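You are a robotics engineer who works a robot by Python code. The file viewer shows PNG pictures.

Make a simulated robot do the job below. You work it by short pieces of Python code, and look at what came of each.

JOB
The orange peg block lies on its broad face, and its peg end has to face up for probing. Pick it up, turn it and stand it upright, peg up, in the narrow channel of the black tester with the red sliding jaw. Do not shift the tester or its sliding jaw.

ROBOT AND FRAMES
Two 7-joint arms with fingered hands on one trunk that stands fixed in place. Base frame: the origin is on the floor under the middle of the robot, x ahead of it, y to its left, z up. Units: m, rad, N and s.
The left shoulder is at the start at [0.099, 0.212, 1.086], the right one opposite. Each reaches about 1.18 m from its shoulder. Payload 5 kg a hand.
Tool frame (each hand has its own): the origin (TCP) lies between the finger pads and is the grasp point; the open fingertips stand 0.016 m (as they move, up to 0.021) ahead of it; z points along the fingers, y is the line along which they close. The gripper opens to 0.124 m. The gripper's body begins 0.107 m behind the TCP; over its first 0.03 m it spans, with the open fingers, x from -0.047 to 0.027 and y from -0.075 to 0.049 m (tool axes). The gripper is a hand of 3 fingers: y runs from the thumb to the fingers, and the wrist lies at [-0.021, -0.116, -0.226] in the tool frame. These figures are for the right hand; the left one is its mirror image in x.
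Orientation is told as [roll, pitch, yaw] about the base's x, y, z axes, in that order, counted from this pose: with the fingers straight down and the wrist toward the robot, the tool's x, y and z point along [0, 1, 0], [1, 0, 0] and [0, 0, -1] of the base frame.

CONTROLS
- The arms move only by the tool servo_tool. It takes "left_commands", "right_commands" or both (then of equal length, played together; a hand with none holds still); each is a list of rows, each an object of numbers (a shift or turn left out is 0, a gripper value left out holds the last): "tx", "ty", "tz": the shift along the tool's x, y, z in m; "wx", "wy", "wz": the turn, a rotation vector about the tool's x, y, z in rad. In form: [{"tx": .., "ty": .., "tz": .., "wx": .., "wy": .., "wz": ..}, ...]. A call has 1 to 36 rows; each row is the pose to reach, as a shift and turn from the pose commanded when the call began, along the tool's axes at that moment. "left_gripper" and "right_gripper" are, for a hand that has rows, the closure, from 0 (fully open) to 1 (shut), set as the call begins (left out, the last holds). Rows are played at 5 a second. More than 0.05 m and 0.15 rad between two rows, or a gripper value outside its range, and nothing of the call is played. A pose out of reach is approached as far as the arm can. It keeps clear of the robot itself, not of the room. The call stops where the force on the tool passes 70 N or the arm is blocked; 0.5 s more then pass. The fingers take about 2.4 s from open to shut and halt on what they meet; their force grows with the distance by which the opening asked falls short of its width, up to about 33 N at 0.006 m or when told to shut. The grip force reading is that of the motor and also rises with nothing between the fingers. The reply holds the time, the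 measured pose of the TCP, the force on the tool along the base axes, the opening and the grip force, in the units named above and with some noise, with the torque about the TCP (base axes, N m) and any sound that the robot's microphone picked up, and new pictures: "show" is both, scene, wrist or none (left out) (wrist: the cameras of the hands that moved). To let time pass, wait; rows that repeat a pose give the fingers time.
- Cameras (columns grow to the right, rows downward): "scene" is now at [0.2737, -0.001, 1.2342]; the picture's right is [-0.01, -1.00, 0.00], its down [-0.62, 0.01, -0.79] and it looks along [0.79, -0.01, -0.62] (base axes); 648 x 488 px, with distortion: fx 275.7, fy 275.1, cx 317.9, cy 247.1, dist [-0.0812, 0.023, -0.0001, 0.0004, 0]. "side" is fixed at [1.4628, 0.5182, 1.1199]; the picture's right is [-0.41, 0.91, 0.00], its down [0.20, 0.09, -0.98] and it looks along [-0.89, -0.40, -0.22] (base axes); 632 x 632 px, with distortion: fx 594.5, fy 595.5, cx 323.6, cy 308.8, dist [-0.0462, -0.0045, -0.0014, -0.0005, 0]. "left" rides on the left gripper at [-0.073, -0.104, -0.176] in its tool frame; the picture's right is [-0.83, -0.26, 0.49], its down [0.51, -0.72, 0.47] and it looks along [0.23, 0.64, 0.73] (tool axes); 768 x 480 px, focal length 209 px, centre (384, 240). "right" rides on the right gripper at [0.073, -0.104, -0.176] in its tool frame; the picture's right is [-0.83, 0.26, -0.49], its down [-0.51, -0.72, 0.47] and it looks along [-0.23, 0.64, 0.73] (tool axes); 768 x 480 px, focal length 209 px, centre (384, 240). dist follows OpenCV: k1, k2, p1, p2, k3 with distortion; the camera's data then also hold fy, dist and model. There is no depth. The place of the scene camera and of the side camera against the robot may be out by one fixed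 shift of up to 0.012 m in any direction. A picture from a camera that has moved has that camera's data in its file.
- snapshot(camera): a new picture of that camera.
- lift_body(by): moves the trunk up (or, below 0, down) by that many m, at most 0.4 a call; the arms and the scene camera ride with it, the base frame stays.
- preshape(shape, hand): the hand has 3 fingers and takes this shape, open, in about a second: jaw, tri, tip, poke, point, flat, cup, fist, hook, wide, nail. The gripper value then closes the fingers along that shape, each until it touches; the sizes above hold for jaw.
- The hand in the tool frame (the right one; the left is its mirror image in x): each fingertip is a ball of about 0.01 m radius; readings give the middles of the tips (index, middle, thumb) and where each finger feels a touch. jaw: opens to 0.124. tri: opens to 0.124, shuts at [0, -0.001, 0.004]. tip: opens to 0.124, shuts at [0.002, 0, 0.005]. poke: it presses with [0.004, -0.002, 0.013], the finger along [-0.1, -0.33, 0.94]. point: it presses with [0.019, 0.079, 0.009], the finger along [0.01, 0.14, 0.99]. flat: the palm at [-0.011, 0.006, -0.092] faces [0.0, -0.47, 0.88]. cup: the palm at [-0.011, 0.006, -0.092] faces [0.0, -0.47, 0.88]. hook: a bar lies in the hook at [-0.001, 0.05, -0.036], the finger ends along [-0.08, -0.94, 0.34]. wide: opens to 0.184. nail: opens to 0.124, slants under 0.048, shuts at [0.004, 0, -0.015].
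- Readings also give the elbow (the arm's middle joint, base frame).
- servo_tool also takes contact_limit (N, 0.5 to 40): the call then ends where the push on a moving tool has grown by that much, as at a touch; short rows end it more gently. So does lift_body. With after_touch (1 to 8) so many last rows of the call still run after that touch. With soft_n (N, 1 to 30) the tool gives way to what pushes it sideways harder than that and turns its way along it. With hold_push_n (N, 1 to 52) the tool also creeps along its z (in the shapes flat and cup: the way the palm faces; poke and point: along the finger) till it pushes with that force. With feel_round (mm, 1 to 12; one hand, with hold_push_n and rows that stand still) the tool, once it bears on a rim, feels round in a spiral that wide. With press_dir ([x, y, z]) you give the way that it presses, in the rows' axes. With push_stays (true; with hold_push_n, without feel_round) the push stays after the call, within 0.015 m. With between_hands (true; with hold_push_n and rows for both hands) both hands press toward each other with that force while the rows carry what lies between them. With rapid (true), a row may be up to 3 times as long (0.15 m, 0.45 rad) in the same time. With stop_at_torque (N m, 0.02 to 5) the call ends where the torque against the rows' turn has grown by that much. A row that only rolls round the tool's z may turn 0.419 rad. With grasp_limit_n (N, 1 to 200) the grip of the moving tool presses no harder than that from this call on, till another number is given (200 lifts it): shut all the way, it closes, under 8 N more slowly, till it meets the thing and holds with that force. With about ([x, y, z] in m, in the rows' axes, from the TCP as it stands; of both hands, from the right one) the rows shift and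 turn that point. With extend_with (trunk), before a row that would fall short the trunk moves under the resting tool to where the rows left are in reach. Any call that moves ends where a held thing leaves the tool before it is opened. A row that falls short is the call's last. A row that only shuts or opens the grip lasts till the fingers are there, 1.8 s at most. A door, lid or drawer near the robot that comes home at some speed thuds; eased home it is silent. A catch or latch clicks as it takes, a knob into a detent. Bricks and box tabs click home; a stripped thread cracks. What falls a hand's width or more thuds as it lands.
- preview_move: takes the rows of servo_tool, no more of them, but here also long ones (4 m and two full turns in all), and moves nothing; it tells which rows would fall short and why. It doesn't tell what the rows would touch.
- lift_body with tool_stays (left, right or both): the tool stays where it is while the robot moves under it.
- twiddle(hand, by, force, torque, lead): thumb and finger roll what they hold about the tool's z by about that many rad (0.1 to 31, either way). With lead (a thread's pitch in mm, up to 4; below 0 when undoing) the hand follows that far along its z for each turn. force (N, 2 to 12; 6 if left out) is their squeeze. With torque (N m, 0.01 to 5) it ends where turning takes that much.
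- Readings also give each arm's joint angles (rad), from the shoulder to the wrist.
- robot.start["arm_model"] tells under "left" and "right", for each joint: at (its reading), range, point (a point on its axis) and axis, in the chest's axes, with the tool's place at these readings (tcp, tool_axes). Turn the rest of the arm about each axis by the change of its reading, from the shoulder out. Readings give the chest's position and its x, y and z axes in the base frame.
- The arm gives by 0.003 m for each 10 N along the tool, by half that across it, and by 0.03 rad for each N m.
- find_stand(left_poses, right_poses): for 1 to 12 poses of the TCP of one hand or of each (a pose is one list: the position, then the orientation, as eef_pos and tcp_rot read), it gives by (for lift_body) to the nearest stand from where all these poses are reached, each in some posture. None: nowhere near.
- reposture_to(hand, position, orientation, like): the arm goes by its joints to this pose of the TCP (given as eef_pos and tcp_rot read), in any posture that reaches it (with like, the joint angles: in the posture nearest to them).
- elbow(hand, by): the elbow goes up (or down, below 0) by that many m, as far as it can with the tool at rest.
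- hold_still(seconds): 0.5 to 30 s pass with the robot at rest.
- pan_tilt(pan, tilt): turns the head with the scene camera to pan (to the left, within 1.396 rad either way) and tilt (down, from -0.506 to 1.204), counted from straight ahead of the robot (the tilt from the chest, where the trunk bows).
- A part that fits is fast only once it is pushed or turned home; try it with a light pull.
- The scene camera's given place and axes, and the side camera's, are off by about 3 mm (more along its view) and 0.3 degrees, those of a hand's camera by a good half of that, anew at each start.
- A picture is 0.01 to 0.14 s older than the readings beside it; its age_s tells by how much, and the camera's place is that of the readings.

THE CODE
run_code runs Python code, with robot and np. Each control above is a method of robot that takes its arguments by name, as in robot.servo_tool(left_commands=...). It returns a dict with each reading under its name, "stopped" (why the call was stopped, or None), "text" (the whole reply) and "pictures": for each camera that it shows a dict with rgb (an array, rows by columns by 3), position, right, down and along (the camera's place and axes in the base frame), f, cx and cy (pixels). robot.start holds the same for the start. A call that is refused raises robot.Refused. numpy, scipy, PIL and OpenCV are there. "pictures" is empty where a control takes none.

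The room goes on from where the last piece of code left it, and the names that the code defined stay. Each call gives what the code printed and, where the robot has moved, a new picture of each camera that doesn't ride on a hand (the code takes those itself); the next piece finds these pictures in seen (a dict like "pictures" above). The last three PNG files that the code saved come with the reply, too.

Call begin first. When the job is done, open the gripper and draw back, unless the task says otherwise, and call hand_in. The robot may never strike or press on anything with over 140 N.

Request:
begin()

```text
The code runs in /workdir/runs/start0.
time_s: 0.0
left_eef_pos: [0.6899, 0.4884, 1.0471]
left_tcp_rot: [0.002, 0.001, 0.001]
left_ft_force: [-0.4, 0.1, -0.3]
left_ft_torque: [0.03, 0.0, 0.0]
left_width: 0.1237
left_grasp_force: 0.0
left_shape: jaw
left_fingertips: [[-0.0088, 0.0714, 0.0039], [0.0161, 0.071, 0.005], [0.0003, -0.0722, 0.0021]]
left_joint angles: [1.508, 1.211, -0.276, 1.909, 1.23, -1.658, 0.415]
left_elbow: [0.2564, 0.6565, 0.9974]
right_eef_pos: [0.7823, -0.2053, 1.0203]
right_tcp_rot: [-0.001, 0.0, 0.002]
right_ft_force: [-0.9, -0.4, -0.4]
right_ft_torque: [-0.02, -0.02, 0.0]
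right_width: 0.1236
right_grasp_force: 0.0
right_shape: jaw
right_fingertips: [[0.0092, 0.0704, 0.0044], [-0.016, 0.0723, 0.0045], [-0.0005, -0.0718, 0.0013]]
right_joint angles: [1.974, 0.82, -0.915, 1.913, -2.11, 1.696, -2.279]
right_elbow: [0.4404, -0.5408, 1.0336]
trunk travel left (down, up): [-0.275, 0.288]
chest position: [0.0829, -0.0001, 1.0974]
chest axes: [[0.8074, 0.0002, -0.59], [-0.0002, 1.0, 0.0], [0.59, 0.0001, 0.8074]]
head pan, tilt: [-0.01, 0.663]
at 0 s; pictures: scene, side
```

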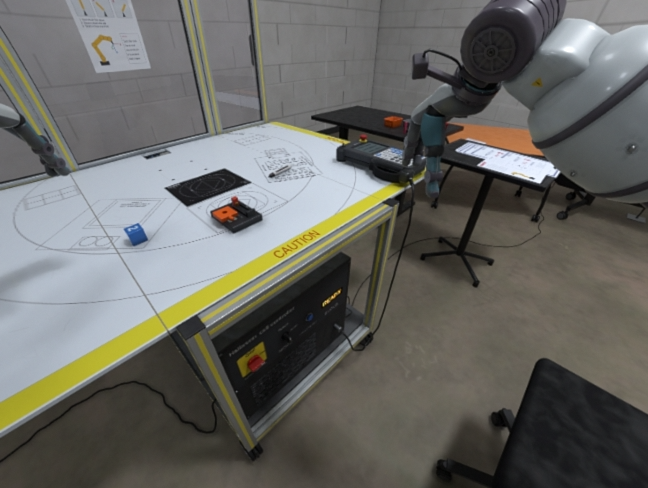

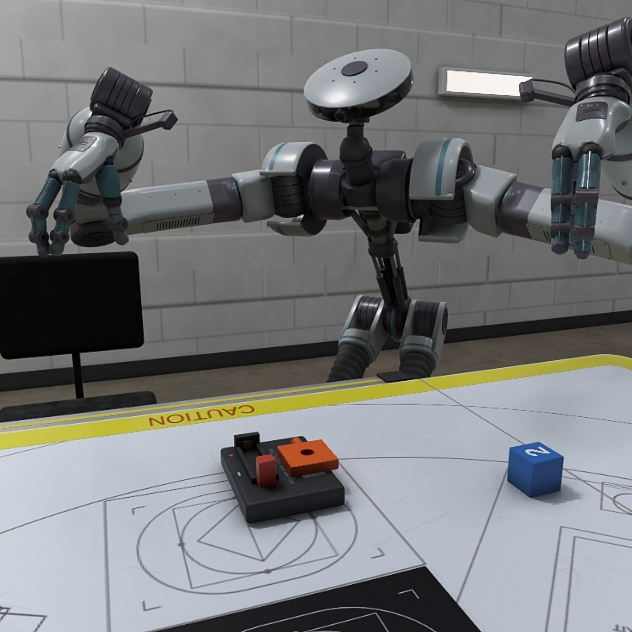

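```python
from PIL import Image
import cv2
print(robot.start.keys())
P=robot.start['pictures']
for k,v in P.items():
    print(k,{a:(b if a!='rgb' else b.shape) for a,b in v.items()})
def crop(im,box,s,name):
    I=Image.fromarray(im).crop(box)
    I=I.resize((int(I.width*s),int(I.height*s)),Image.LANCZOS); I.save(name)
crop(P['side']['rgb'],(200,410,370,540),6,'a.png')
crop(P['scene']['rgb'],(190,180,280,245),10,'b.png')
print(robot.start['arm_model'])
```

```text
dict_keys(['stopped', 'text', 'time_s', 'left_eef_pos', 'left_tcp_rot', 'left_ft_force', 'left_ft_torque', 'left_width', 'left_grasp_force', 'left_shape', 'left_fingertips', 'left_joint angles', 'left_elbow', 'right_eef_pos', 'right_tcp_rot', 'right_ft_force', 'right_ft_torque', 'right_width', 'right_grasp_force', 'right_shape', 'right_fingertips', 'right_joint angles', 'right_elbow', 'trunk travel left (down, up)', 'chest position', 'chest axes', 'head pan, tilt', 'pictures', 'arm_model'])
scene {'position': array([ 2.7370e-01, -1.0000e-03,  1.2342e+00]), 'right': array([-0.0104, -0.9999,  0.    ]), 'down': array([-0.6152,  0.0064, -0.7884]), 'along': array([ 0.7883, -0.0082, -0.6152]), 'f': 275.7, 'cx': 317.9, 'cy': 247.1, 'fy': 275.1, 'dist': array([-0.0812,  0.023 , -0.0001,  0.0004,  0.    ]), 'model': 'radial', 'age_s': 0.03, 'rgb': (488, 648, 3)}
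right {'position': array([ 0.6772, -0.1333,  1.1959]), 'right': array([ 0.2628, -0.8292,  0.4934]), 'down': array([-0.7192, -0.5092, -0.4727]), 'along': array([ 0.6432, -0.2308, -0.7302]), 'f': 209.1, 'cx': 384.0, 'cy': 240.0, 'age_s': 0.035, 'rgb': (480, 768, 3)}
left {'position': array([0.5868, 0.417 , 1.2223]), 'right': array([-0.2604, -0.8304, -0.4924]), 'down': array([-0.7214,  0.5064, -0.4724]), 'along': array([ 0.6417,  0.2322, -0.731 ]), 'f': 209.1, 'cx': 384.0, 'cy': 240.0, 'age_s': 0.041, 'rgb': (480, 768, 3)}
side {'position': array([1.4628, 0.5182, 1.1199]), 'right': array([-0.4147,  0.91  ,  0.    ]), 'down': array([ 0.1989,  0.0906, -0.9758]), 'along': array([-0.888 , -0.4047, -0.2185]), 'f': 594.5, 'cx': 323.6, 'cy': 308.8, 'fy': 595.5, 'dist': array([-0.0462, -0.0045, -0.0014, -0.0005,  0.    ]), 'model': 'radial', 'age_s': 0.128, 'rgb': (632, 632, 3)}
{'left': {'at': [1.50814, 1.21178, -0.27611, 1.90922, 1.23098, -1.65806, 0.41469], 'range': [[-1.15192, 2.96706], [-0.40143, 2.56563], [-2.56563, 2.56563], [0.03491, 2.51327], [-2.86234, 2.86234], [-2.00713, 2.00713], [-3.00197, 3.00197]], 'point': [[0.02, 0.1279, 0.0], [0.02, 0.2117, 0.0], [0.0703, 0.3461, -0.0032], [0.1991, 0.6562, 0.0234], [0.2403, 0.63, 0.1608], [0.2945, 0.5095, 0.4304], [0.3472, 0.5095, 0.4145]], 'axis': [[0.0, -1.0, 0.0], [0.0626, 0.0, 0.998], [-0.3507, -0.9362, 0.022], [0.8819, -0.3381, -0.3285], [-0.1807, 0.4013, -0.898], [-0.1166, -0.9153, -0.3856], [-0.9571, -0.0001, 0.2897]], 'slides': [False, False, False, False, False, False, False], 'tcp': [0.5211, 0.4882, 0.3167], 'tool_axes': [[-0.0002, 1.0, -0.0001], [0.8074, 0.0002, 0.5901], [0.5901, 0.0, -0.8074]]}, 'right': {'at': [1.97467, 0.82118, -0.91438, 1.91271, -2.11028, 1.69646, -2.27905], 'range': [[-1.15192, 2.96706], [-0.40143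, 2.56563], [-2.56563, 2.56563], [0.03491, 2.51327], [-2.86234, 2.86234], [-2.00713, 2.00713], [-3.00197, 3.00197]], 'point': [[0.02, -0.128, 0.0], [0.02, -0.2117, 0.0], [0.1099, -0.3168, 0.0384], [0.3303, -0.5425, 0.1564], [0.3644, -0.4542, 0.2674], [0.3843, -0.2278, 0.4636], [0.4369, -0.2278, 0.4477]], 'axis': [[0.0, -1.0, 0.0], [0.393, 0.0, -0.9195], [0.6266, -0.7319, 0.2678], [-0.7221, -0.4158, 0.5529], [0.0662, 0.754, 0.6536], [-0.22, 0.6499, -0.7275], [0.9573, 0.0003, -0.2892]], 'slides': [False, False, False, False, False, False, False], 'tcp': [0.6109, -0.2064, 0.35], 'tool_axes': [[-0.0005, 1.0, -0.0006], [0.8071, 0.0008, 0.5904], [0.5904, -0.0002, -0.8071]]}}
at 0 s; pictures: a.png, b.png
```

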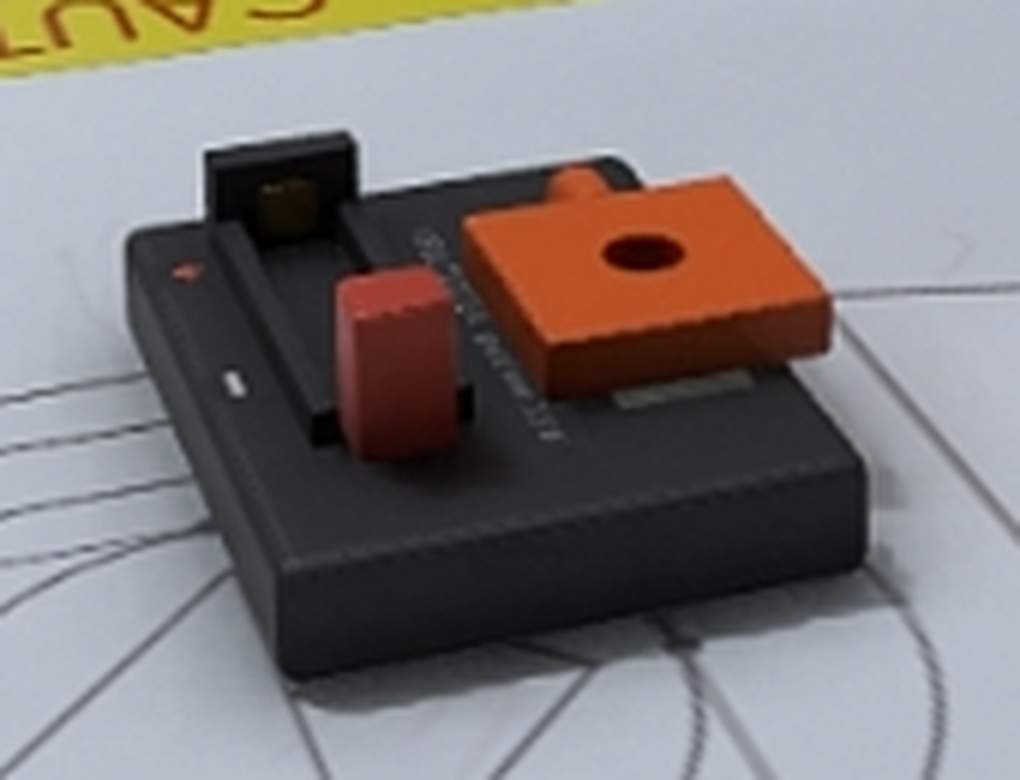

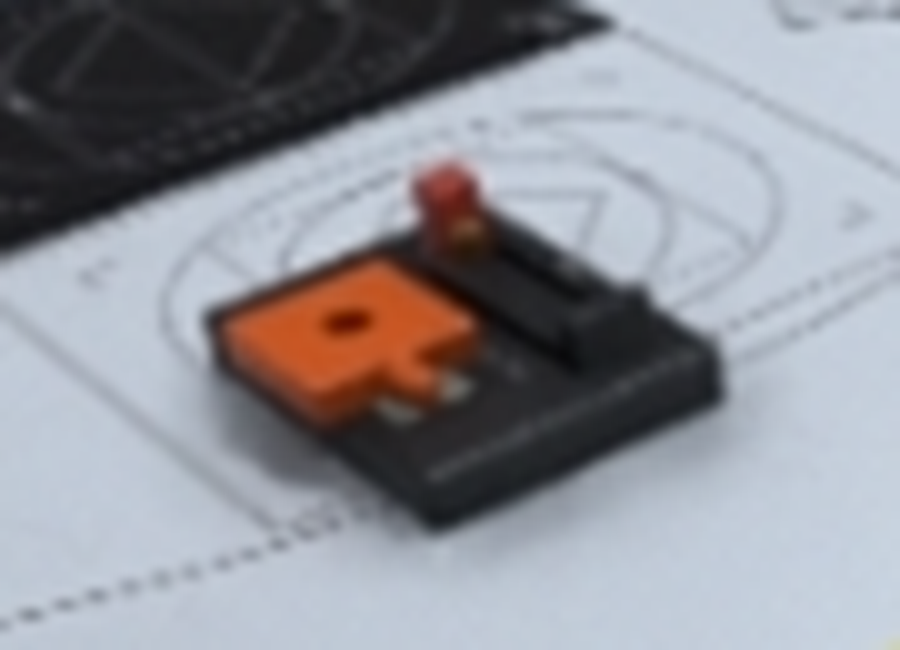

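```python
def ray(cam,u,v):
    fy=cam.get('fy',cam['f'])
    if 'dist' in cam and cam['dist'] is not None:
        K=np.array([[cam['f'],0,cam['cx']],[0,fy,cam['cy']],[0,0,1.]])
        x,y=cv2.undistortPoints(np.array([[[u,v]]],float),K,np.array(cam['dist'],float))[0,0]
    else:
        x,y=(u-cam['cx'])/cam['f'],(v-cam['cy'])/fy
    d=np.array(cam['right'])*x+np.array(cam['down'])*y+np.array(cam['along'])
    return np.array(cam['position']),d/np.linalg.norm(d)
def proj(cam,p):
    p=np.atleast_2d(p)-np.array(cam['position'])
    z=p@cam['along']; x=p@cam['right']/z; y=p@cam['down']/z
    if 'dist' in cam and cam['dist'] is not None:
        k1,k2,p1,p2,k3=cam['dist']; r2=x*x+y*y
        f=1+k1*r2+k2*r2*r2+k3*r2**3
        x,y=x*f+2*p1*x*y+p2*(r2+2*x*x), y*f+p1*(r2+2*y*y)+2*p2*x*y
    return np.stack([x*cam['f']+cam['cx'],y*cam.get('fy',cam['f'])+cam['cy']],1)
def tri(obs):
    A=np.zeros((3,3));b=np.zeros(3);R=[]
    for cam,u,v in obs:
        o,d=ray(cam,u,v);M=np.eye(3)-np.outer(d,d);A+=M;b+=M@o;R.append((o,M))
    p=np.linalg.solve(A,b)
    return p,[round(float(np.linalg.norm(M@(p-o))),4) for o,M in R]
def onz(cam,u,v,z):
    o,d=ray(cam,u,v);return o+d*(z-o[2])/d[2]
np.set_printoptions(precision=4,suppress=True,linewidth=150)
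sd=lambda x,y:(P['side'],200+x/6-.5,410+y/6-.5)
sc=lambda x,y:(P['scene'],190+x/10-.5,180+y/10-.5)
for n,a,b in [('hole',(643,251),(347,320)),('c far-left',(832,293),(224,330)),('c far-right',(546,345),(385,260)),('c near right',(463,217),(478,322)),('c near left',(727,177),(312,398)),('red top',(393,290),(445,180)),('tester near-left top',(620,157),(432,478)),('tester near right top',(128,232),(718,345)),('tester far left',(865,455),(207,320))]:
    print(n,*tri([sd(*a),sc(*b)]))
Image.fromarray(P['left']['rgb']).save('a.png');Image.fromarray(P['right']['rgb']).save('b.png')
```

```text
hole [0.9475 0.2605 0.8377] [0.0029, 0.0029]
c far-left [0.946  0.296  0.8362] [0.0029, 0.0029]
c far-right [0.9833 0.2594 0.8366] [0.0035, 0.0035]
c near right [0.9464 0.2233 0.8367] [0.0035, 0.0035]
c near left [0.9099 0.2602 0.8356] [0.0023, 0.0023]
red top [1.0031 0.2426 0.8523] [0.0029, 0.0029]
tester near-left top [0.8869 0.225  0.8236] [0.0036, 0.0036]
tester near right top [0.9538 0.1568 0.8237] [0.0028, 0.0028]
tester far left [0.9735 0.3131 0.8233] [0.0035, 0.0035]
at 0 s; pictures: a.png, b.png
```

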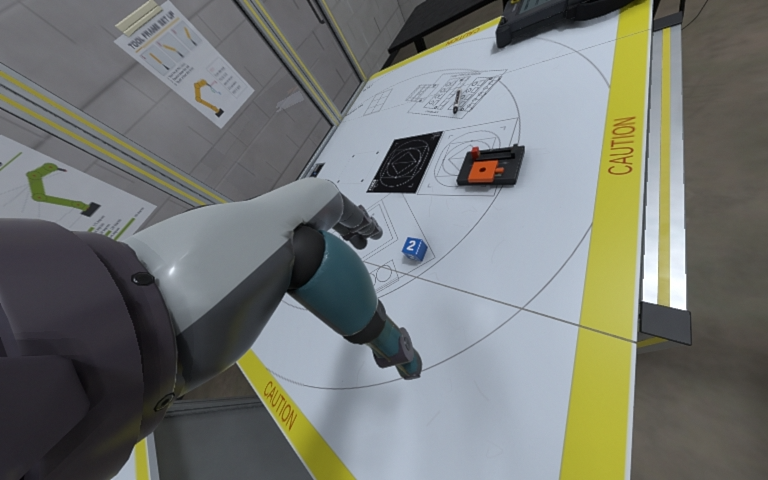

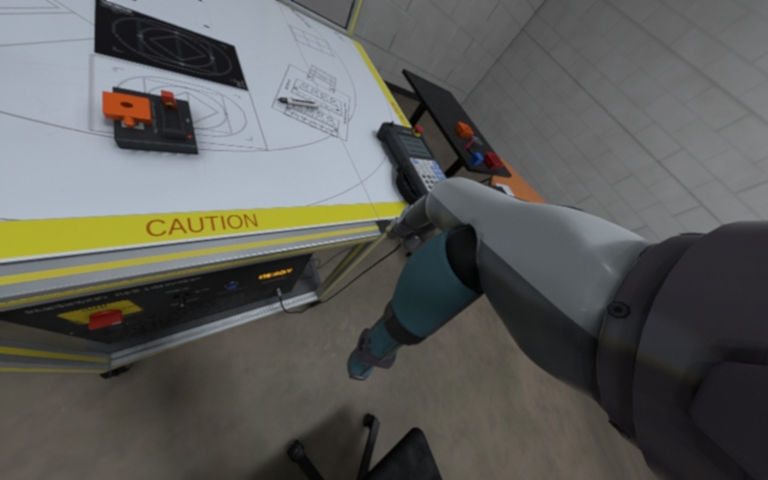

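```python
from scipy.spatial.transform import Rotation as Rot
R0=np.array([[0,1,0],[1,0,0],[0,0,-1.]]).T
def rpy2R(r): return Rot.from_euler('xyz',r).as_matrix()@R0
def R2rpy(R): return Rot.from_matrix(R@R0.T).as_euler('xyz')
S={'last':robot.start}
def upd(r):
    S['last']={**S['last'],**r}; return r
def pose(h):
    r=S['last']; return np.array(r[h+'_eef_pos']),rpy2R(r[h+'_tcp_rot'])
def mkrows(p0,Ra,p1,Rb,step=0.03,astep=0.1,nmin=1,hold=0):
    d=Ra.T@(np.array(p1)-p0); w=Rot.from_matrix(Ra.T@Rb).as_rotvec()
    n=max(nmin,int(np.ceil(np.linalg.norm(d)/step)),int(np.ceil(np.linalg.norm(w)/astep)))
    rows=[dict(zip(['tx','ty','tz','wx','wy','wz'],map(float,np.r_[d,w]*(i+1)/n))) for i in range(n)]
    return rows+[rows[-1]]*hold
def brief(r,h):
    print(h,'stop:',r.get('stopped'),'pos',r[h+'_eef_pos'],'rot',r[h+'_tcp_rot'],'F',r[h+'_ft_force'],'T',r[h+'_ft_torque'],'w',r[h+'_width'],'g',r[h+'_grasp_force'])
def prev(h,p1,Rb):
    p0,Ra=pose(h); rows=mkrows(p0,Ra,p1,Rb,0.04,0.12)
    r=robot.preview_move(**{h+'_commands':rows}); print(r['text']); return r
def go(h,p1,Rb=None,step=0.03,astep=0.1,hold=1,**kw):
    p0,Ra=pose(h)
    if Rb is None: Rb=Ra
    rows=mkrows(p0,Ra,p1,Rb,step,astep,hold=hold)
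    r=upd(robot.servo_tool(**{h+'_commands':rows},**kw)); brief(r,h); return r
A=np.array([1,1,0])/2**.5; Sv=np.array([-1,1,0])/2**.5; Z=np.array([0,0,1.])
prev('left',[0.93,0.36,0.96],rpy2R([0,0,0]))
```

```text
every row is in reach
left fingertips at the last pose, as now bent (base frame): [[1.002, 0.35, 0.956], [1.002, 0.375, 0.955], [0.859, 0.36, 0.958]]
at 0 s; pictures: scene, side
```

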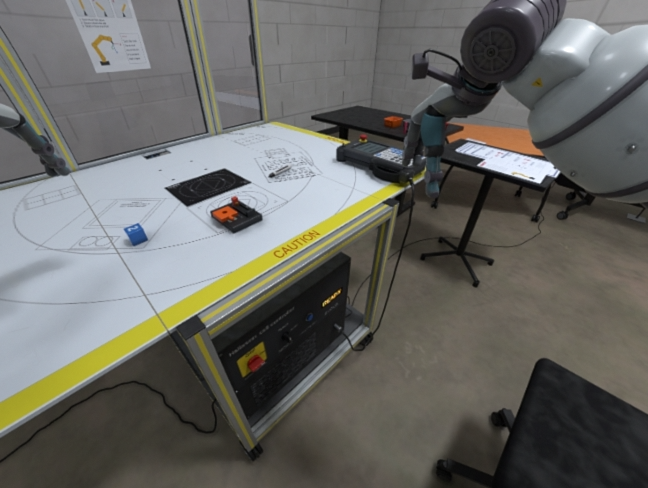

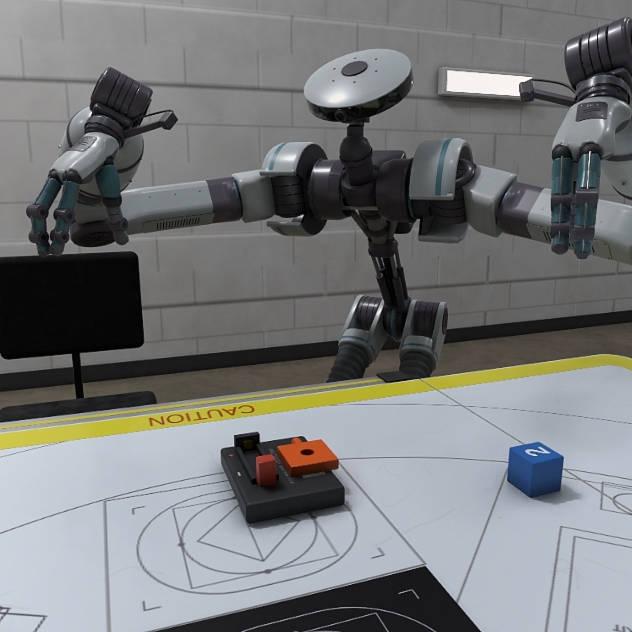

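```python
V=[]
def snap(c,keep=True):
    r=robot.snapshot(camera=c); pc=r['pictures'][c]
    if keep: V.append(pc)
    return pc
def zoom(cam,p,half=60,s=8,name='a.png'):
    u,v=proj(cam,p)[0]; x0,y0=int(round(u-half)),int(round(v-half))
    crop(cam['rgb'],(x0,y0,x0+2*half,y0+2*half),s,name); print(name,'origin',x0,y0,'scale',s); return (x0,y0,s)
go('left',[0.93,0.36,0.98],rpy2R([0,0,0]))
go('left',[0.95,0.34,0.91],rpy2R([0,0,0]),hold=3)
c=snap('left'); Image.fromarray(c['rgb']).save('b.png')
zoom(c,[0.96,0.235,0.83],80,6)
```

```text
left stop: None pos [0.9294, 0.3604, 0.9802] rot [0.002, 0.002, 0.001] F [0.9, -0.7, -0.1] T [0.0, 0.01, 0.0] w 0.1237 g 0.0
left stop: None pos [0.9536, 0.3368, 0.9088] rot [0.002, 0.001, 0.001] F [0.0, 0.2, -0.4] T [0.01, -0.03, -0.02] w 0.1237 g 0.1
a.png origin 405 181 scale 6
at 4 s; pictures: scene, side, b.png, a.png
```

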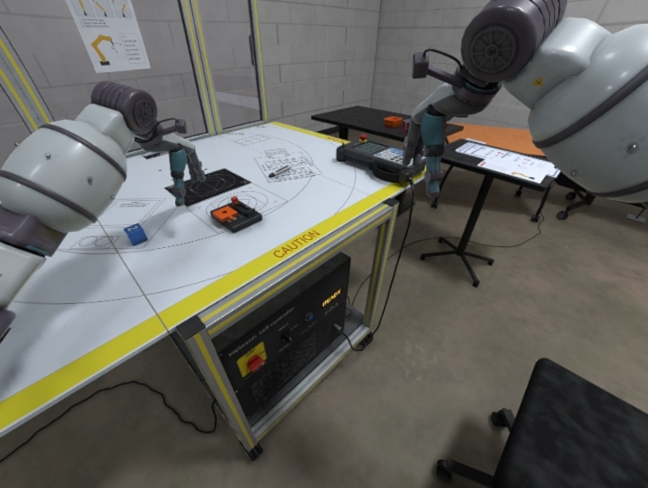

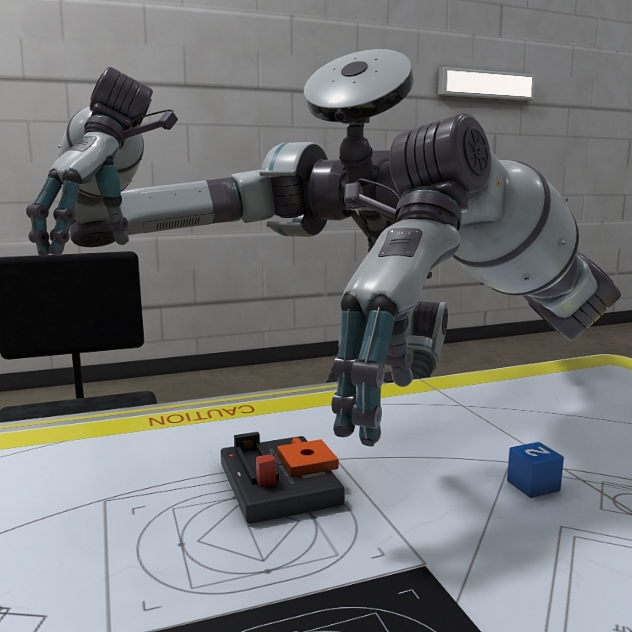

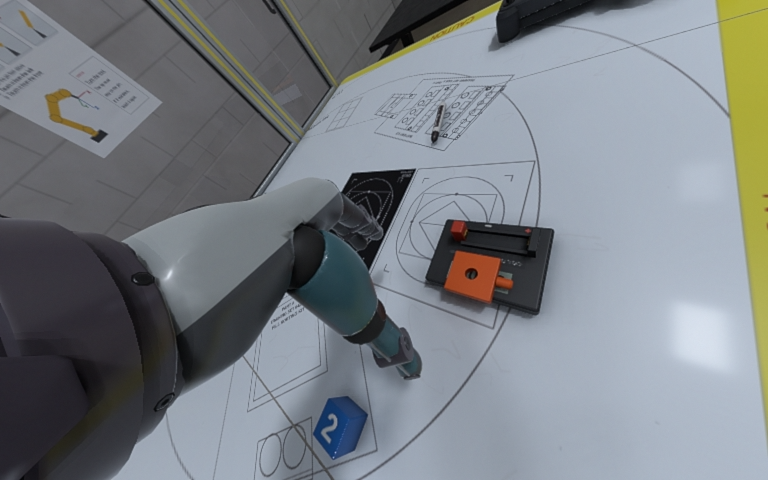

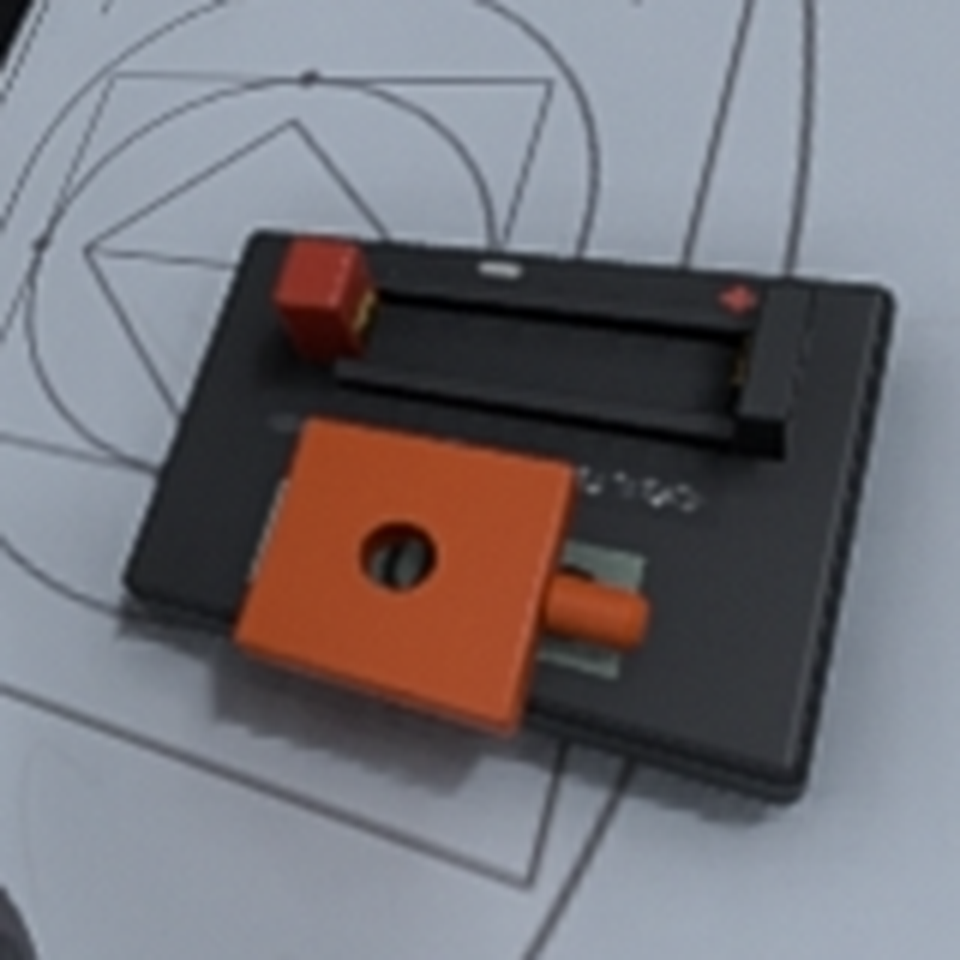

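```python
r=upd(robot.hold_still(seconds=1.0)); print(r['text'])
V.clear()
c=snap('left'); print({k:v for k,v in c.items() if k!='rgb'})
prev('left',[0.97,0.25,0.92],rpy2R([0,0,0.78]))
prev('left',[1.04,0.30,0.90],rpy2R([0,0,0.0]))
prev('left',[0.90,0.30,0.90],rpy2R([0,0,-0.78]))
```

```text
time_s: 5.0
left_eef_pos: [0.9537, 0.337, 0.9085]
left_tcp_rot: [0.002, 0.001, 0.001]
left_ft_force: [1.2, -0.4, -0.2]
left_mean force: [-0.23, 0.15, -0.06]
left_ft_torque: [-0.02, -0.02, 0.01]
left_width: 0.1237
left_grasp_force: 0.0
left_shape: jaw
left_fingertips: [[-0.0088, 0.0714, 0.0039], [0.0161, 0.071, 0.005], [0.0003, -0.0722, 0.0021]]
left_joint angles: [1.738, 0.658, -0.63, 1.386, 0.785, -1.477, 0.356]
left_elbow: [0.4589, 0.488, 0.9375]
right_eef_pos: [0.7821, -0.2056, 1.0205]
right_tcp_rot: [-0.001, 0.0, 0.0]
right_ft_force: [-0.1, -0.4, 0.0]
right_mean force: [0.04, 0.22, -0.2]
right_ft_torque: [-0.01, -0.02, 0.02]
right_width: 0.1237
right_grasp_force: 0.0
right_shape: jaw
right_fingertips: [[0.0092, 0.0704, 0.0044], [-0.016, 0.0723, 0.0045], [-0.0005, -0.0718, 0.0013]]
right_joint angles: [1.976, 0.822, -0.915, 1.913, -2.11, 1.698, -2.279]
right_elbow: [0.4415, -0.5436, 1.0308]
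trunk travel left (down, up): [-0.275, 0.288]
chest position: [0.0828, -0.0009, 1.0969]
chest axes: [[0.8071, 0.0, -0.5905], [0.0, 1.0, 0.0], [0.5905, 0.0, 0.8071]]
head pan, tilt: [-0.01, 0.663]
{'position': array([0.849 , 0.2647, 1.0857]), 'right': array([-0.2621, -0.8291, -0.4938]), 'down': array([-0.7215,  0.5082, -0.4702]), 'along': array([ 0.6408,  0.233 , -0.7314]), 'f': 209.1, 'cx': 384.0, 'cy': 240.0, 'age_s': 0.031}
every row is in reach
left fingertips at the last pose, as now bent (base frame): [[1.024, 0.295, 0.918], [1.007, 0.313, 0.917], [0.916, 0.201, 0.92]]
every row is in reach
left fingertips at the last pose, as now bent (base frame): [[1.108, 0.292, 0.898], [1.108, 0.317, 0.897], [0.965, 0.302, 0.9]]
every row is in reach
left fingertips at the last pose, as now bent (base frame): [[0.941, 0.245, 0.898], [0.959, 0.263, 0.897], [0.846, 0.353, 0.899]]
at 5 s; pictures: scene, side
```

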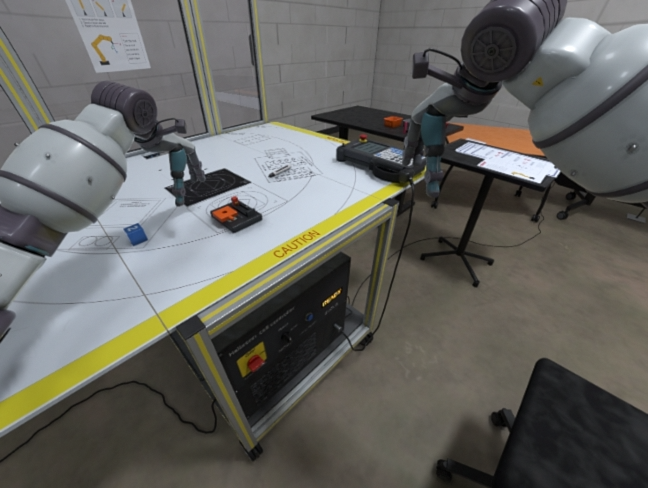

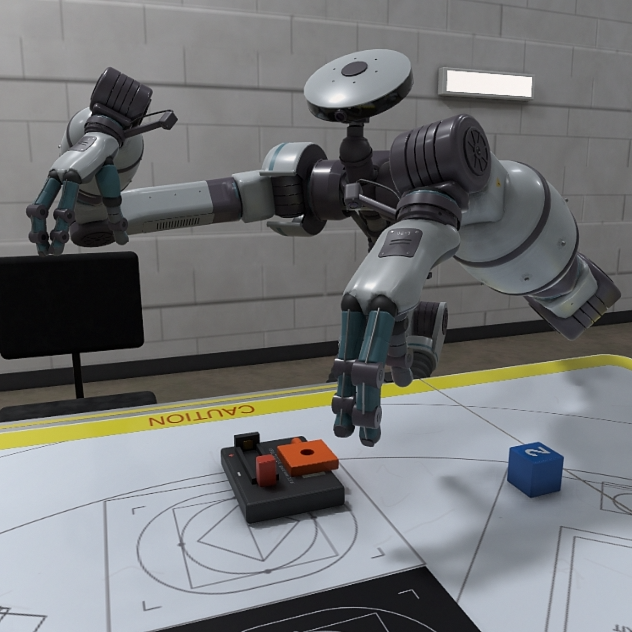

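```python
go('left',[1.06,0.30,0.905],rpy2R([0,0,0.0]),hold=4); c=snap('left'); zoom(c,[0.96,0.235,0.83],80,6,'a.png')
go('left',[1.00,0.30,0.905],rpy2R([0,0,0.78]),hold=4); c=snap('left'); zoom(c,[0.96,0.235,0.83],80,6,'b.png')
go('left',[1.00,0.30,0.905],rpy2R([0,0,-0.6]),hold=4); c=snap('left'); zoom(c,[0.96,0.235,0.83],80,6,'c.png')
```

```text
left stop: None pos [1.0579, 0.3002, 0.907] rot [-0.005, -0.005, -0.002] F [0.9, -0.3, 0.2] T [0.0, 0.0, 0.02] w 0.1237 g 0.0
a.png origin 433 291 scale 6
left stop: None pos [0.9983, 0.301, 0.9055] rot [0.0, 0.001, 0.781] F [0.6, -0.4, -0.3] T [0.01, -0.03, -0.03] w 0.1237 g 0.0
b.png origin 374 280 scale 6
left stop: None pos [0.9995, 0.2991, 0.9045] rot [0.004, 0.0, -0.601] F [0.0, 0.1, 0.4] T [0.0, -0.04, 0.03] w 0.1237 g 0.1
c.png origin 386 192 scale 6
at 13 s; pictures: scene, side, a.png, b.png, c.png
```

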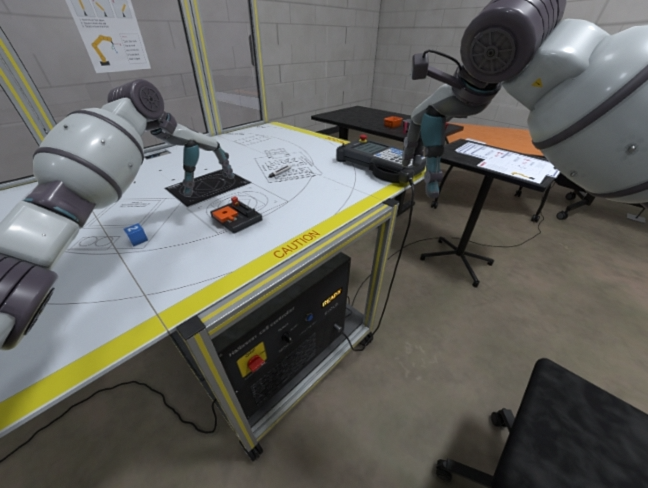

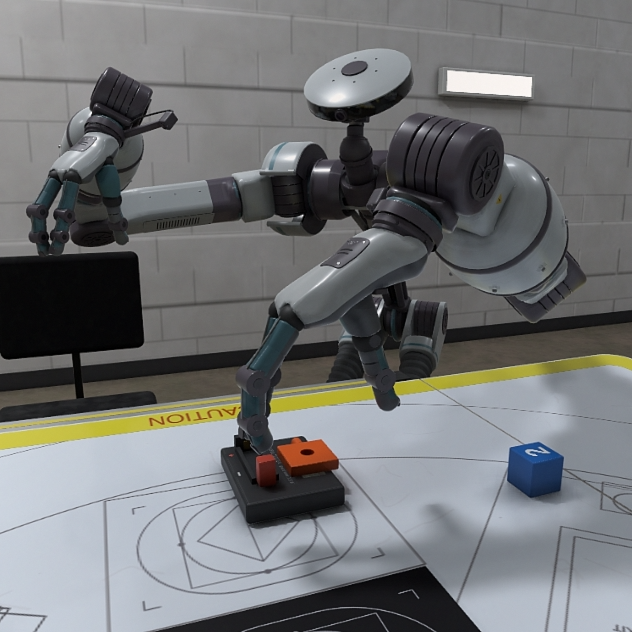

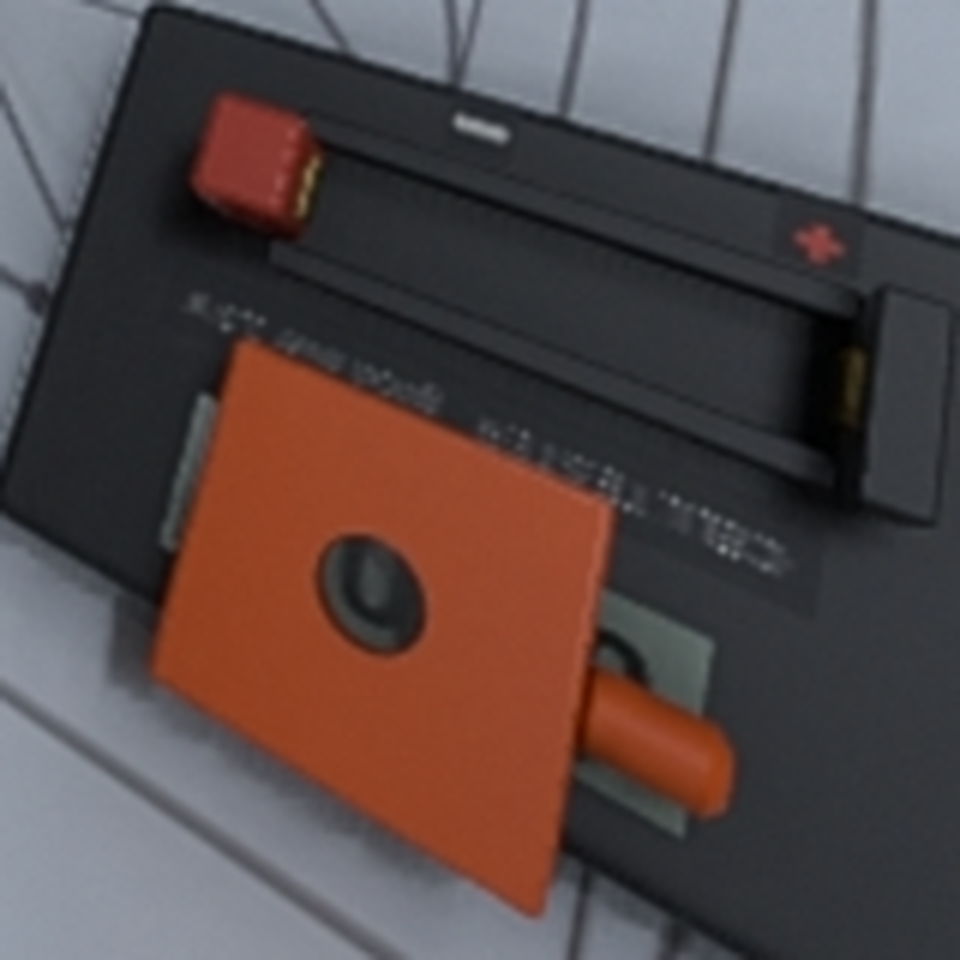

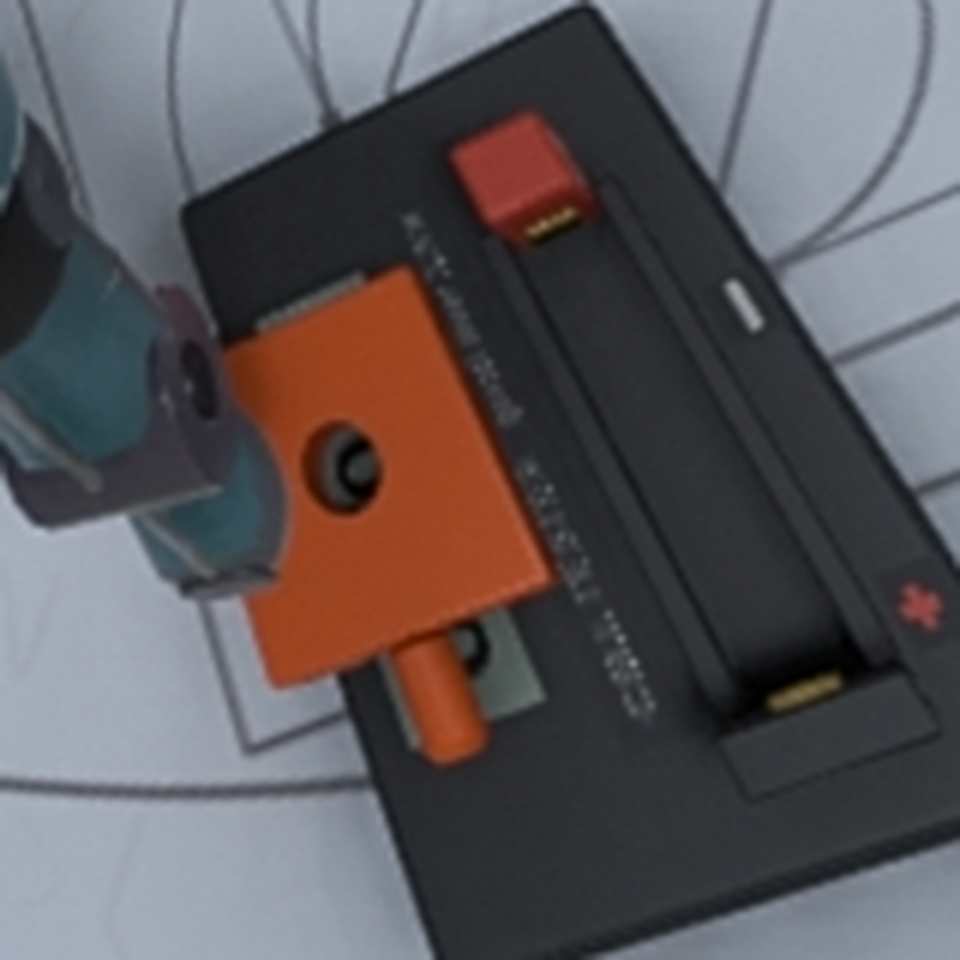

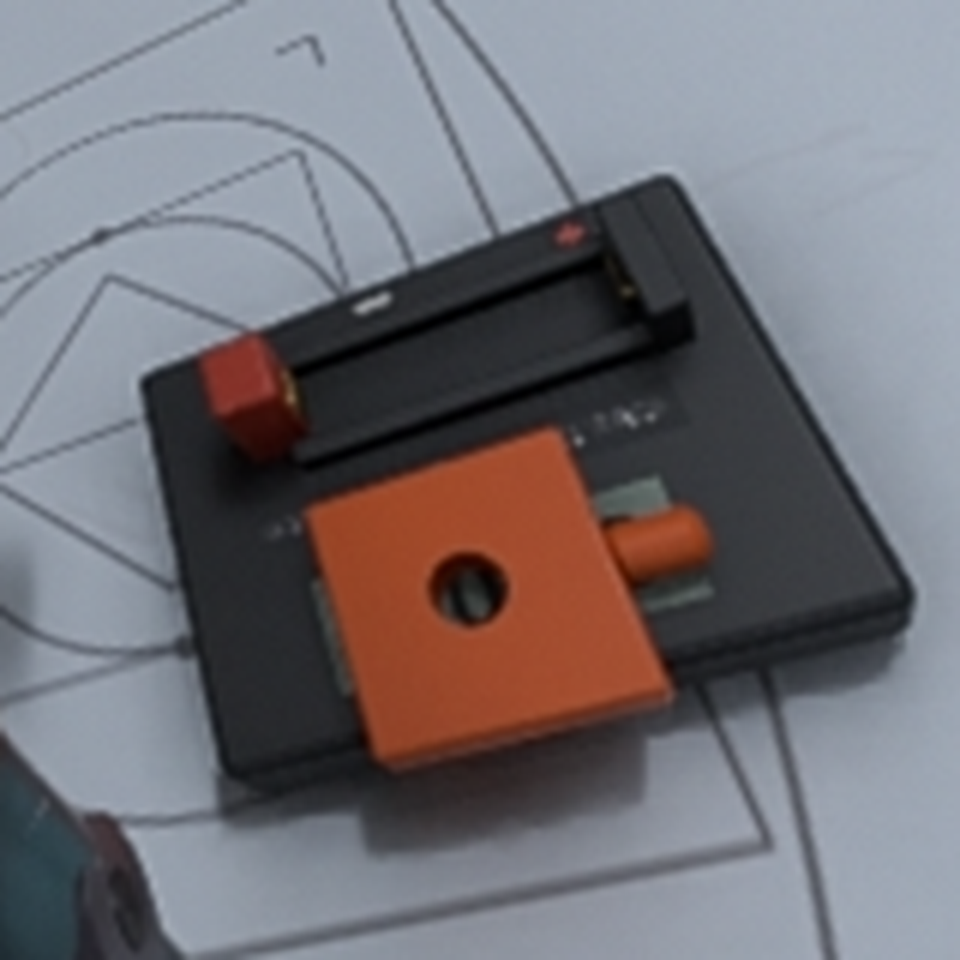

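```python
org=[(405,181),(433,291),(374,280),(386,192)]
def ob(i,x,y): return (V[i],org[i][0]+x/6-.5,org[i][1]+y/6-.5)
pts={
'blk far-right':[(0,306,417),(1,241,336),(2,409,265),(3,305,506)],
'blk near-right':[(0,575,466),(1,614,505),(2,548,572),(3,559,425)],
'blk near-left':[(0,519,718),(1,541,919),(2,275,691),(3,673,692)],
'blk far-left':[(0,235,632),(1,151,674),(3,378,759)],
'hole':[(0,398,556),(1,371,594),(2,343,467),(3,468,589)],
'plus':[(0,738,297),(1,819,243),(2,920,606),(3,570,234)],
'minus':[(0,500,268),(1,482,127),(2,744,305),(3,372,302)],
'lcd near-right':[(0,643,553),(1,715,637),(2,545,699),(3,660,477)],
'lcd near-left':[(0,616,678),(1,683,838),(3,712,594)],
'stop top near-left':[(0,786,420),(1,936,523),(2,754,800),(3,692,302)],
'stop top far-left':[(0,738,415),(1,860,503),(2,720,741),(3,652,315)],
'stop top far-right':[(1,881,285),(2,905,674),(3,600,204)],
'stop top near-right':[(1,952,303),(2,941,731),(3,638,192)],
'rail L far outer top':[(0,336,378),(1,271,264),(2,486,236),(3,303,461)],
'red top':[(0,314,275),(1,250,155),(2,507,165),(3,238,373)],
}
G={}
for n,o in pts.items():
    p,e=tri([ob(*q) for q in o]);G[n]=p
    print(f'{n:22s}',p,'a %.4f s %.4f'%(p@A,p@Sv),e)
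print(onz(P['side'],250,523,0.8))
```

```text
blk far-right          [0.9888 0.2569 0.835 ] a 0.8808 s -0.5175 [0.0009, 0.0004, 0.0006, 0.0007]
blk near-right         [0.9524 0.2206 0.8347] a 0.8294 s -0.5175 [0.0002, 0.0005, 0.0009, 0.0014]
blk near-left          [0.9158 0.2562 0.8332] a 0.8287 s -0.4664 [0.0018, 0.001, 0.0003, 0.0014]
blk far-left           [0.952  0.2926 0.8367] a 0.8801 s -0.4663 [0.0011, 0.0004, 0.0013]
hole                   [0.9523 0.257  0.8344] a 0.8551 s -0.4917 [0.0004, 0.0005, 0.0003, 0.0006]
plus                   [0.9724 0.1746 0.8237] a 0.8111 s -0.5641 [0.0004, 0.0005, 0.0001, 0.0007]
minus                  [1.0045 0.205  0.824 ] a 0.8552 s -0.5654 [0.0003, 0.0006, 0.0003, 0.0006]
lcd near-right         [0.9352 0.2187 0.8236] a 0.8160 s -0.5066 [0.0009, 0.0004, 0.0001, 0.0013]
lcd near-left          [0.9179 0.2361 0.8241] a 0.8160 s -0.4821 [0.0002, 0.0005, 0.0006]
stop top near-left     [0.9402 0.1887 0.8388] a 0.7982 s -0.5314 [0.0008, 0.0003, 0.0003, 0.0009]
stop top far-left      [0.9447 0.1943 0.8398] a 0.8053 s -0.5306 [0.0006, 0.0008, 0.0006, 0.0005]
stop top far-right     [0.9639 0.1749 0.8399] a 0.8052 s -0.5579 [0.0012, 0.0001, 0.0011]
stop top near-right    [0.9592 0.1696 0.8386] a 0.7982 s -0.5584 [0.0011, 0.0005, 0.0015]
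rail L far outer top   [0.9985 0.2471 0.8271] a 0.8807 s -0.5313 [0.0004, 0.0008, 0.0008, 0.0013]
red top                [1.0094 0.2404 0.8509] a 0.8837 s -0.5438 [0.0004, 0.0004, 0.0002, 0.0009]
[1.0358 0.247  0.8   ]
at 13 s; pictures: none, as the robot has not moved
```

```python
def ortho(cam,z,a0=0.78,a1=0.91,s0=-0.58,s1=-0.45,res=0.00015,gamma=1.0):
    aa=np.arange(a0,a1,res); ss=np.arange(s1,s0,-res)
    AA,SS=np.meshgrid(aa,ss)
    Pw=AA[...,None]*A+SS[...,None]*Sv+z*Z
    uv=proj(cam,Pw.reshape(-1,3)).reshape(*AA.shape,2).astype(np.float32)
    im=cv2.remap(cam['rgb'],uv[...,0],uv[...,1],cv2.INTER_CUBIC)
    im=(255*(im/255.)**gamma).astype(np.uint8)
    return im,aa,ss
def grid(im,aa,ss,st=0.01):
    im=im.copy()
    for a in np.arange(np.ceil(aa[0]/st)*st,aa[-1],st):
        x=int(np.argmin(abs(aa-a))); im[::6,x]=(0,255,0); cv2.putText(im,'%.2f'%a,(x+2,12),0,0.4,(255,255,0))
    for s in np.arange(np.ceil(ss[-1]/st)*st,ss[0],st):
        y=int(np.argmin(abs(ss-s))); im[y,::6]=(0,255,0); cv2.putText(im,'%.2f'%s,(2,y-2),0,0.4,(255,255,0))
    return im
ims=[]
for i in range(4):
    im,aa,ss=ortho(V[i],0.828,s0=-0.575,s1=-0.515,res=0.00017,gamma=0.55); ims.append(grid(im,aa,ss))
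Image.fromarray(np.vstack([np.hstack(ims[:2]),np.hstack(ims[2:])])).save('a.png')
ims=[]
for i in range(4):
    im,aa,ss=ortho(V[i],0.8347,a0=0.80,a1=0.89,s0=-0.53,s1=-0.455,res=0.00015); ims.append(grid(im,aa,ss))
Image.fromarray(np.vstack([np.hstack(ims[:2]),np.hstack(ims[2:])])).save('b.png')
```

```text
at 13 s; pictures: a.png, b.png
```

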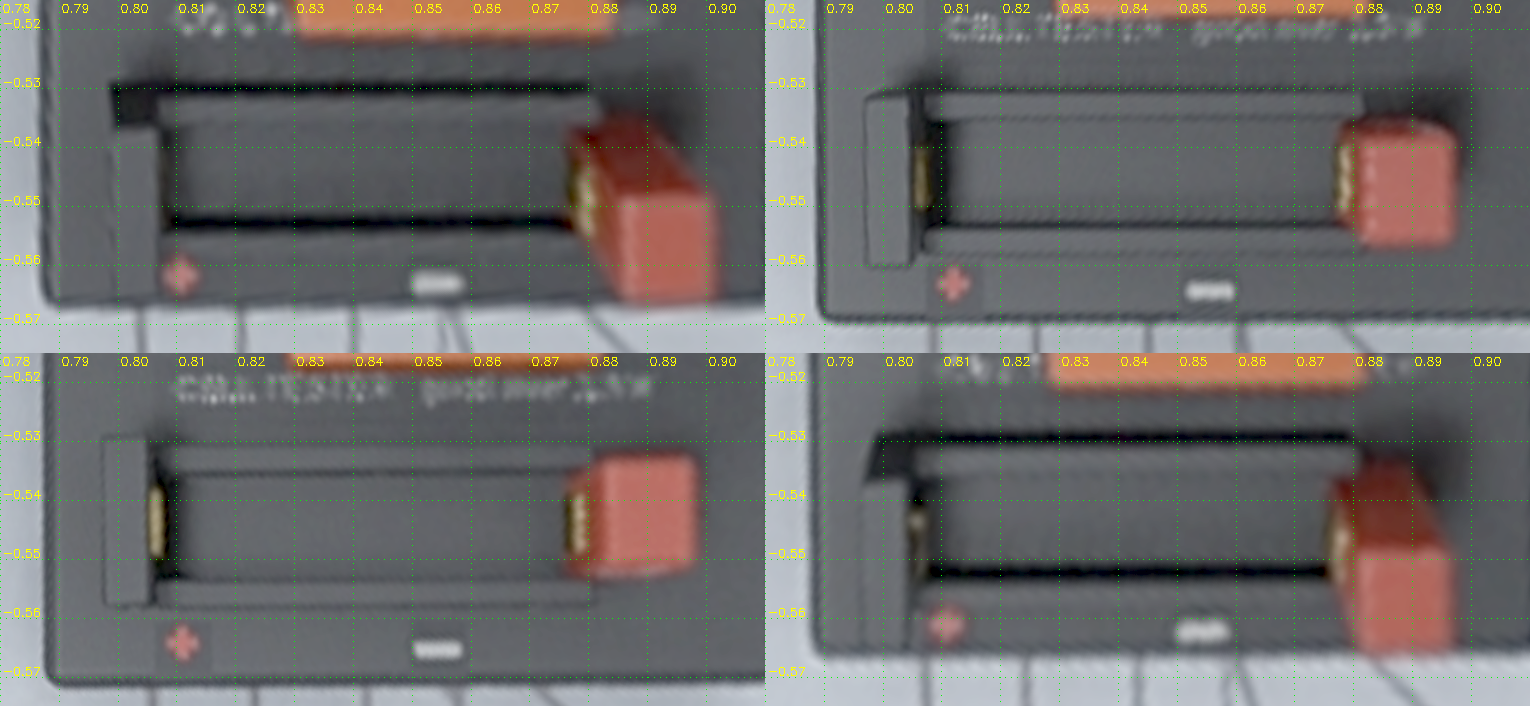

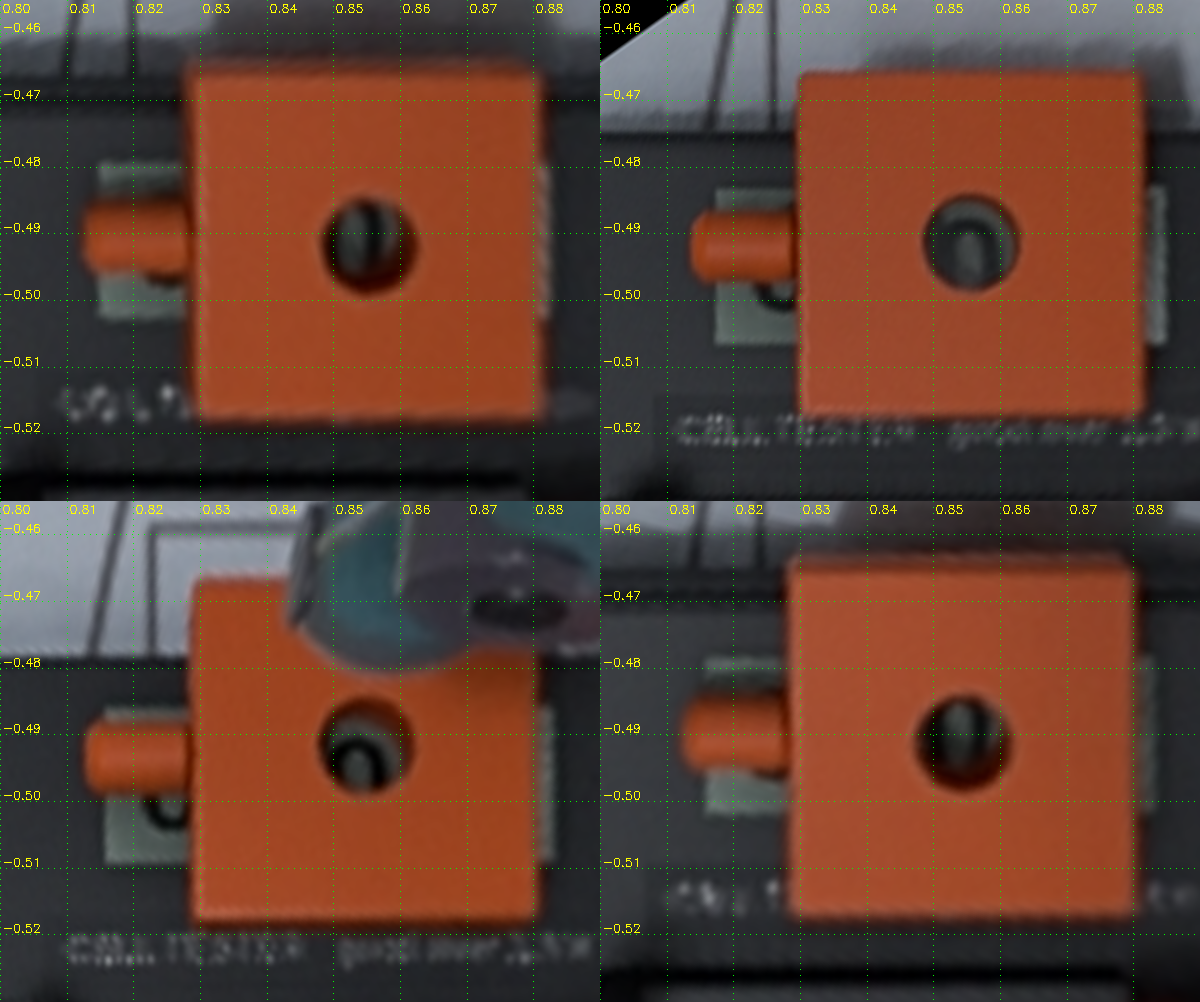

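```python
go('left',[1.00,0.33,0.96],rpy2R([0,0,-0.6]),hold=2)
r=upd(robot.preshape(shape='tip',hand='left')); print(r['left_width'],r['left_fingertips'])
zero=dict(tx=0.)
for g in [0.3,0.45,0.55,0.62]:
    r=upd(robot.servo_tool(left_commands=[zero]*5,left_gripper=g)); print(g,r['left_width'],r['left_fingertips'],r['left_grasp_force'])
c=snap('left',False); Image.fromarray(c['rgb']).save('a.png')
c=snap('side',False); zoom(c,[1.0,0.33,0.98],100,5,'b.png')
```

```text
left stop: None pos [1.0007, 0.3315, 0.9593] rot [-0.003, 0.004, -0.602] F [-0.4, 0.7, 0.1] T [-0.03, 0.01, 0.0] w 0.1237 g 0.0
0.1162 [[-0.0002, 0.071, 0.0027], [0.0129, -0.0044, -0.0554], [0.0003, -0.0722, 0.0021]]
0.3 0.0872 [[0.0002, 0.0528, 0.0054], [0.0135, -0.0041, -0.0572], [-0.0001, -0.054, 0.004]] 0.1
0.45 0.0673 [[-0.0002, 0.0438, 0.0052], [0.0135, -0.0041, -0.0572], [0.0001, -0.045, 0.0037]] 0.1
0.55 0.0537 [[-0.0004, 0.0378, 0.0046], [0.0135, -0.0041, -0.0572], [-0.0002, -0.0386, 0.0039]] 0.0
0.62 0.047 [[-0.0008, 0.033, 0.0044], [0.0135, -0.0041, -0.0572], [-0.0003, -0.0342, 0.0027]] 0.1
b.png origin 247 240 scale 5
at 22 s; pictures: scene, side, a.png, b.png
```

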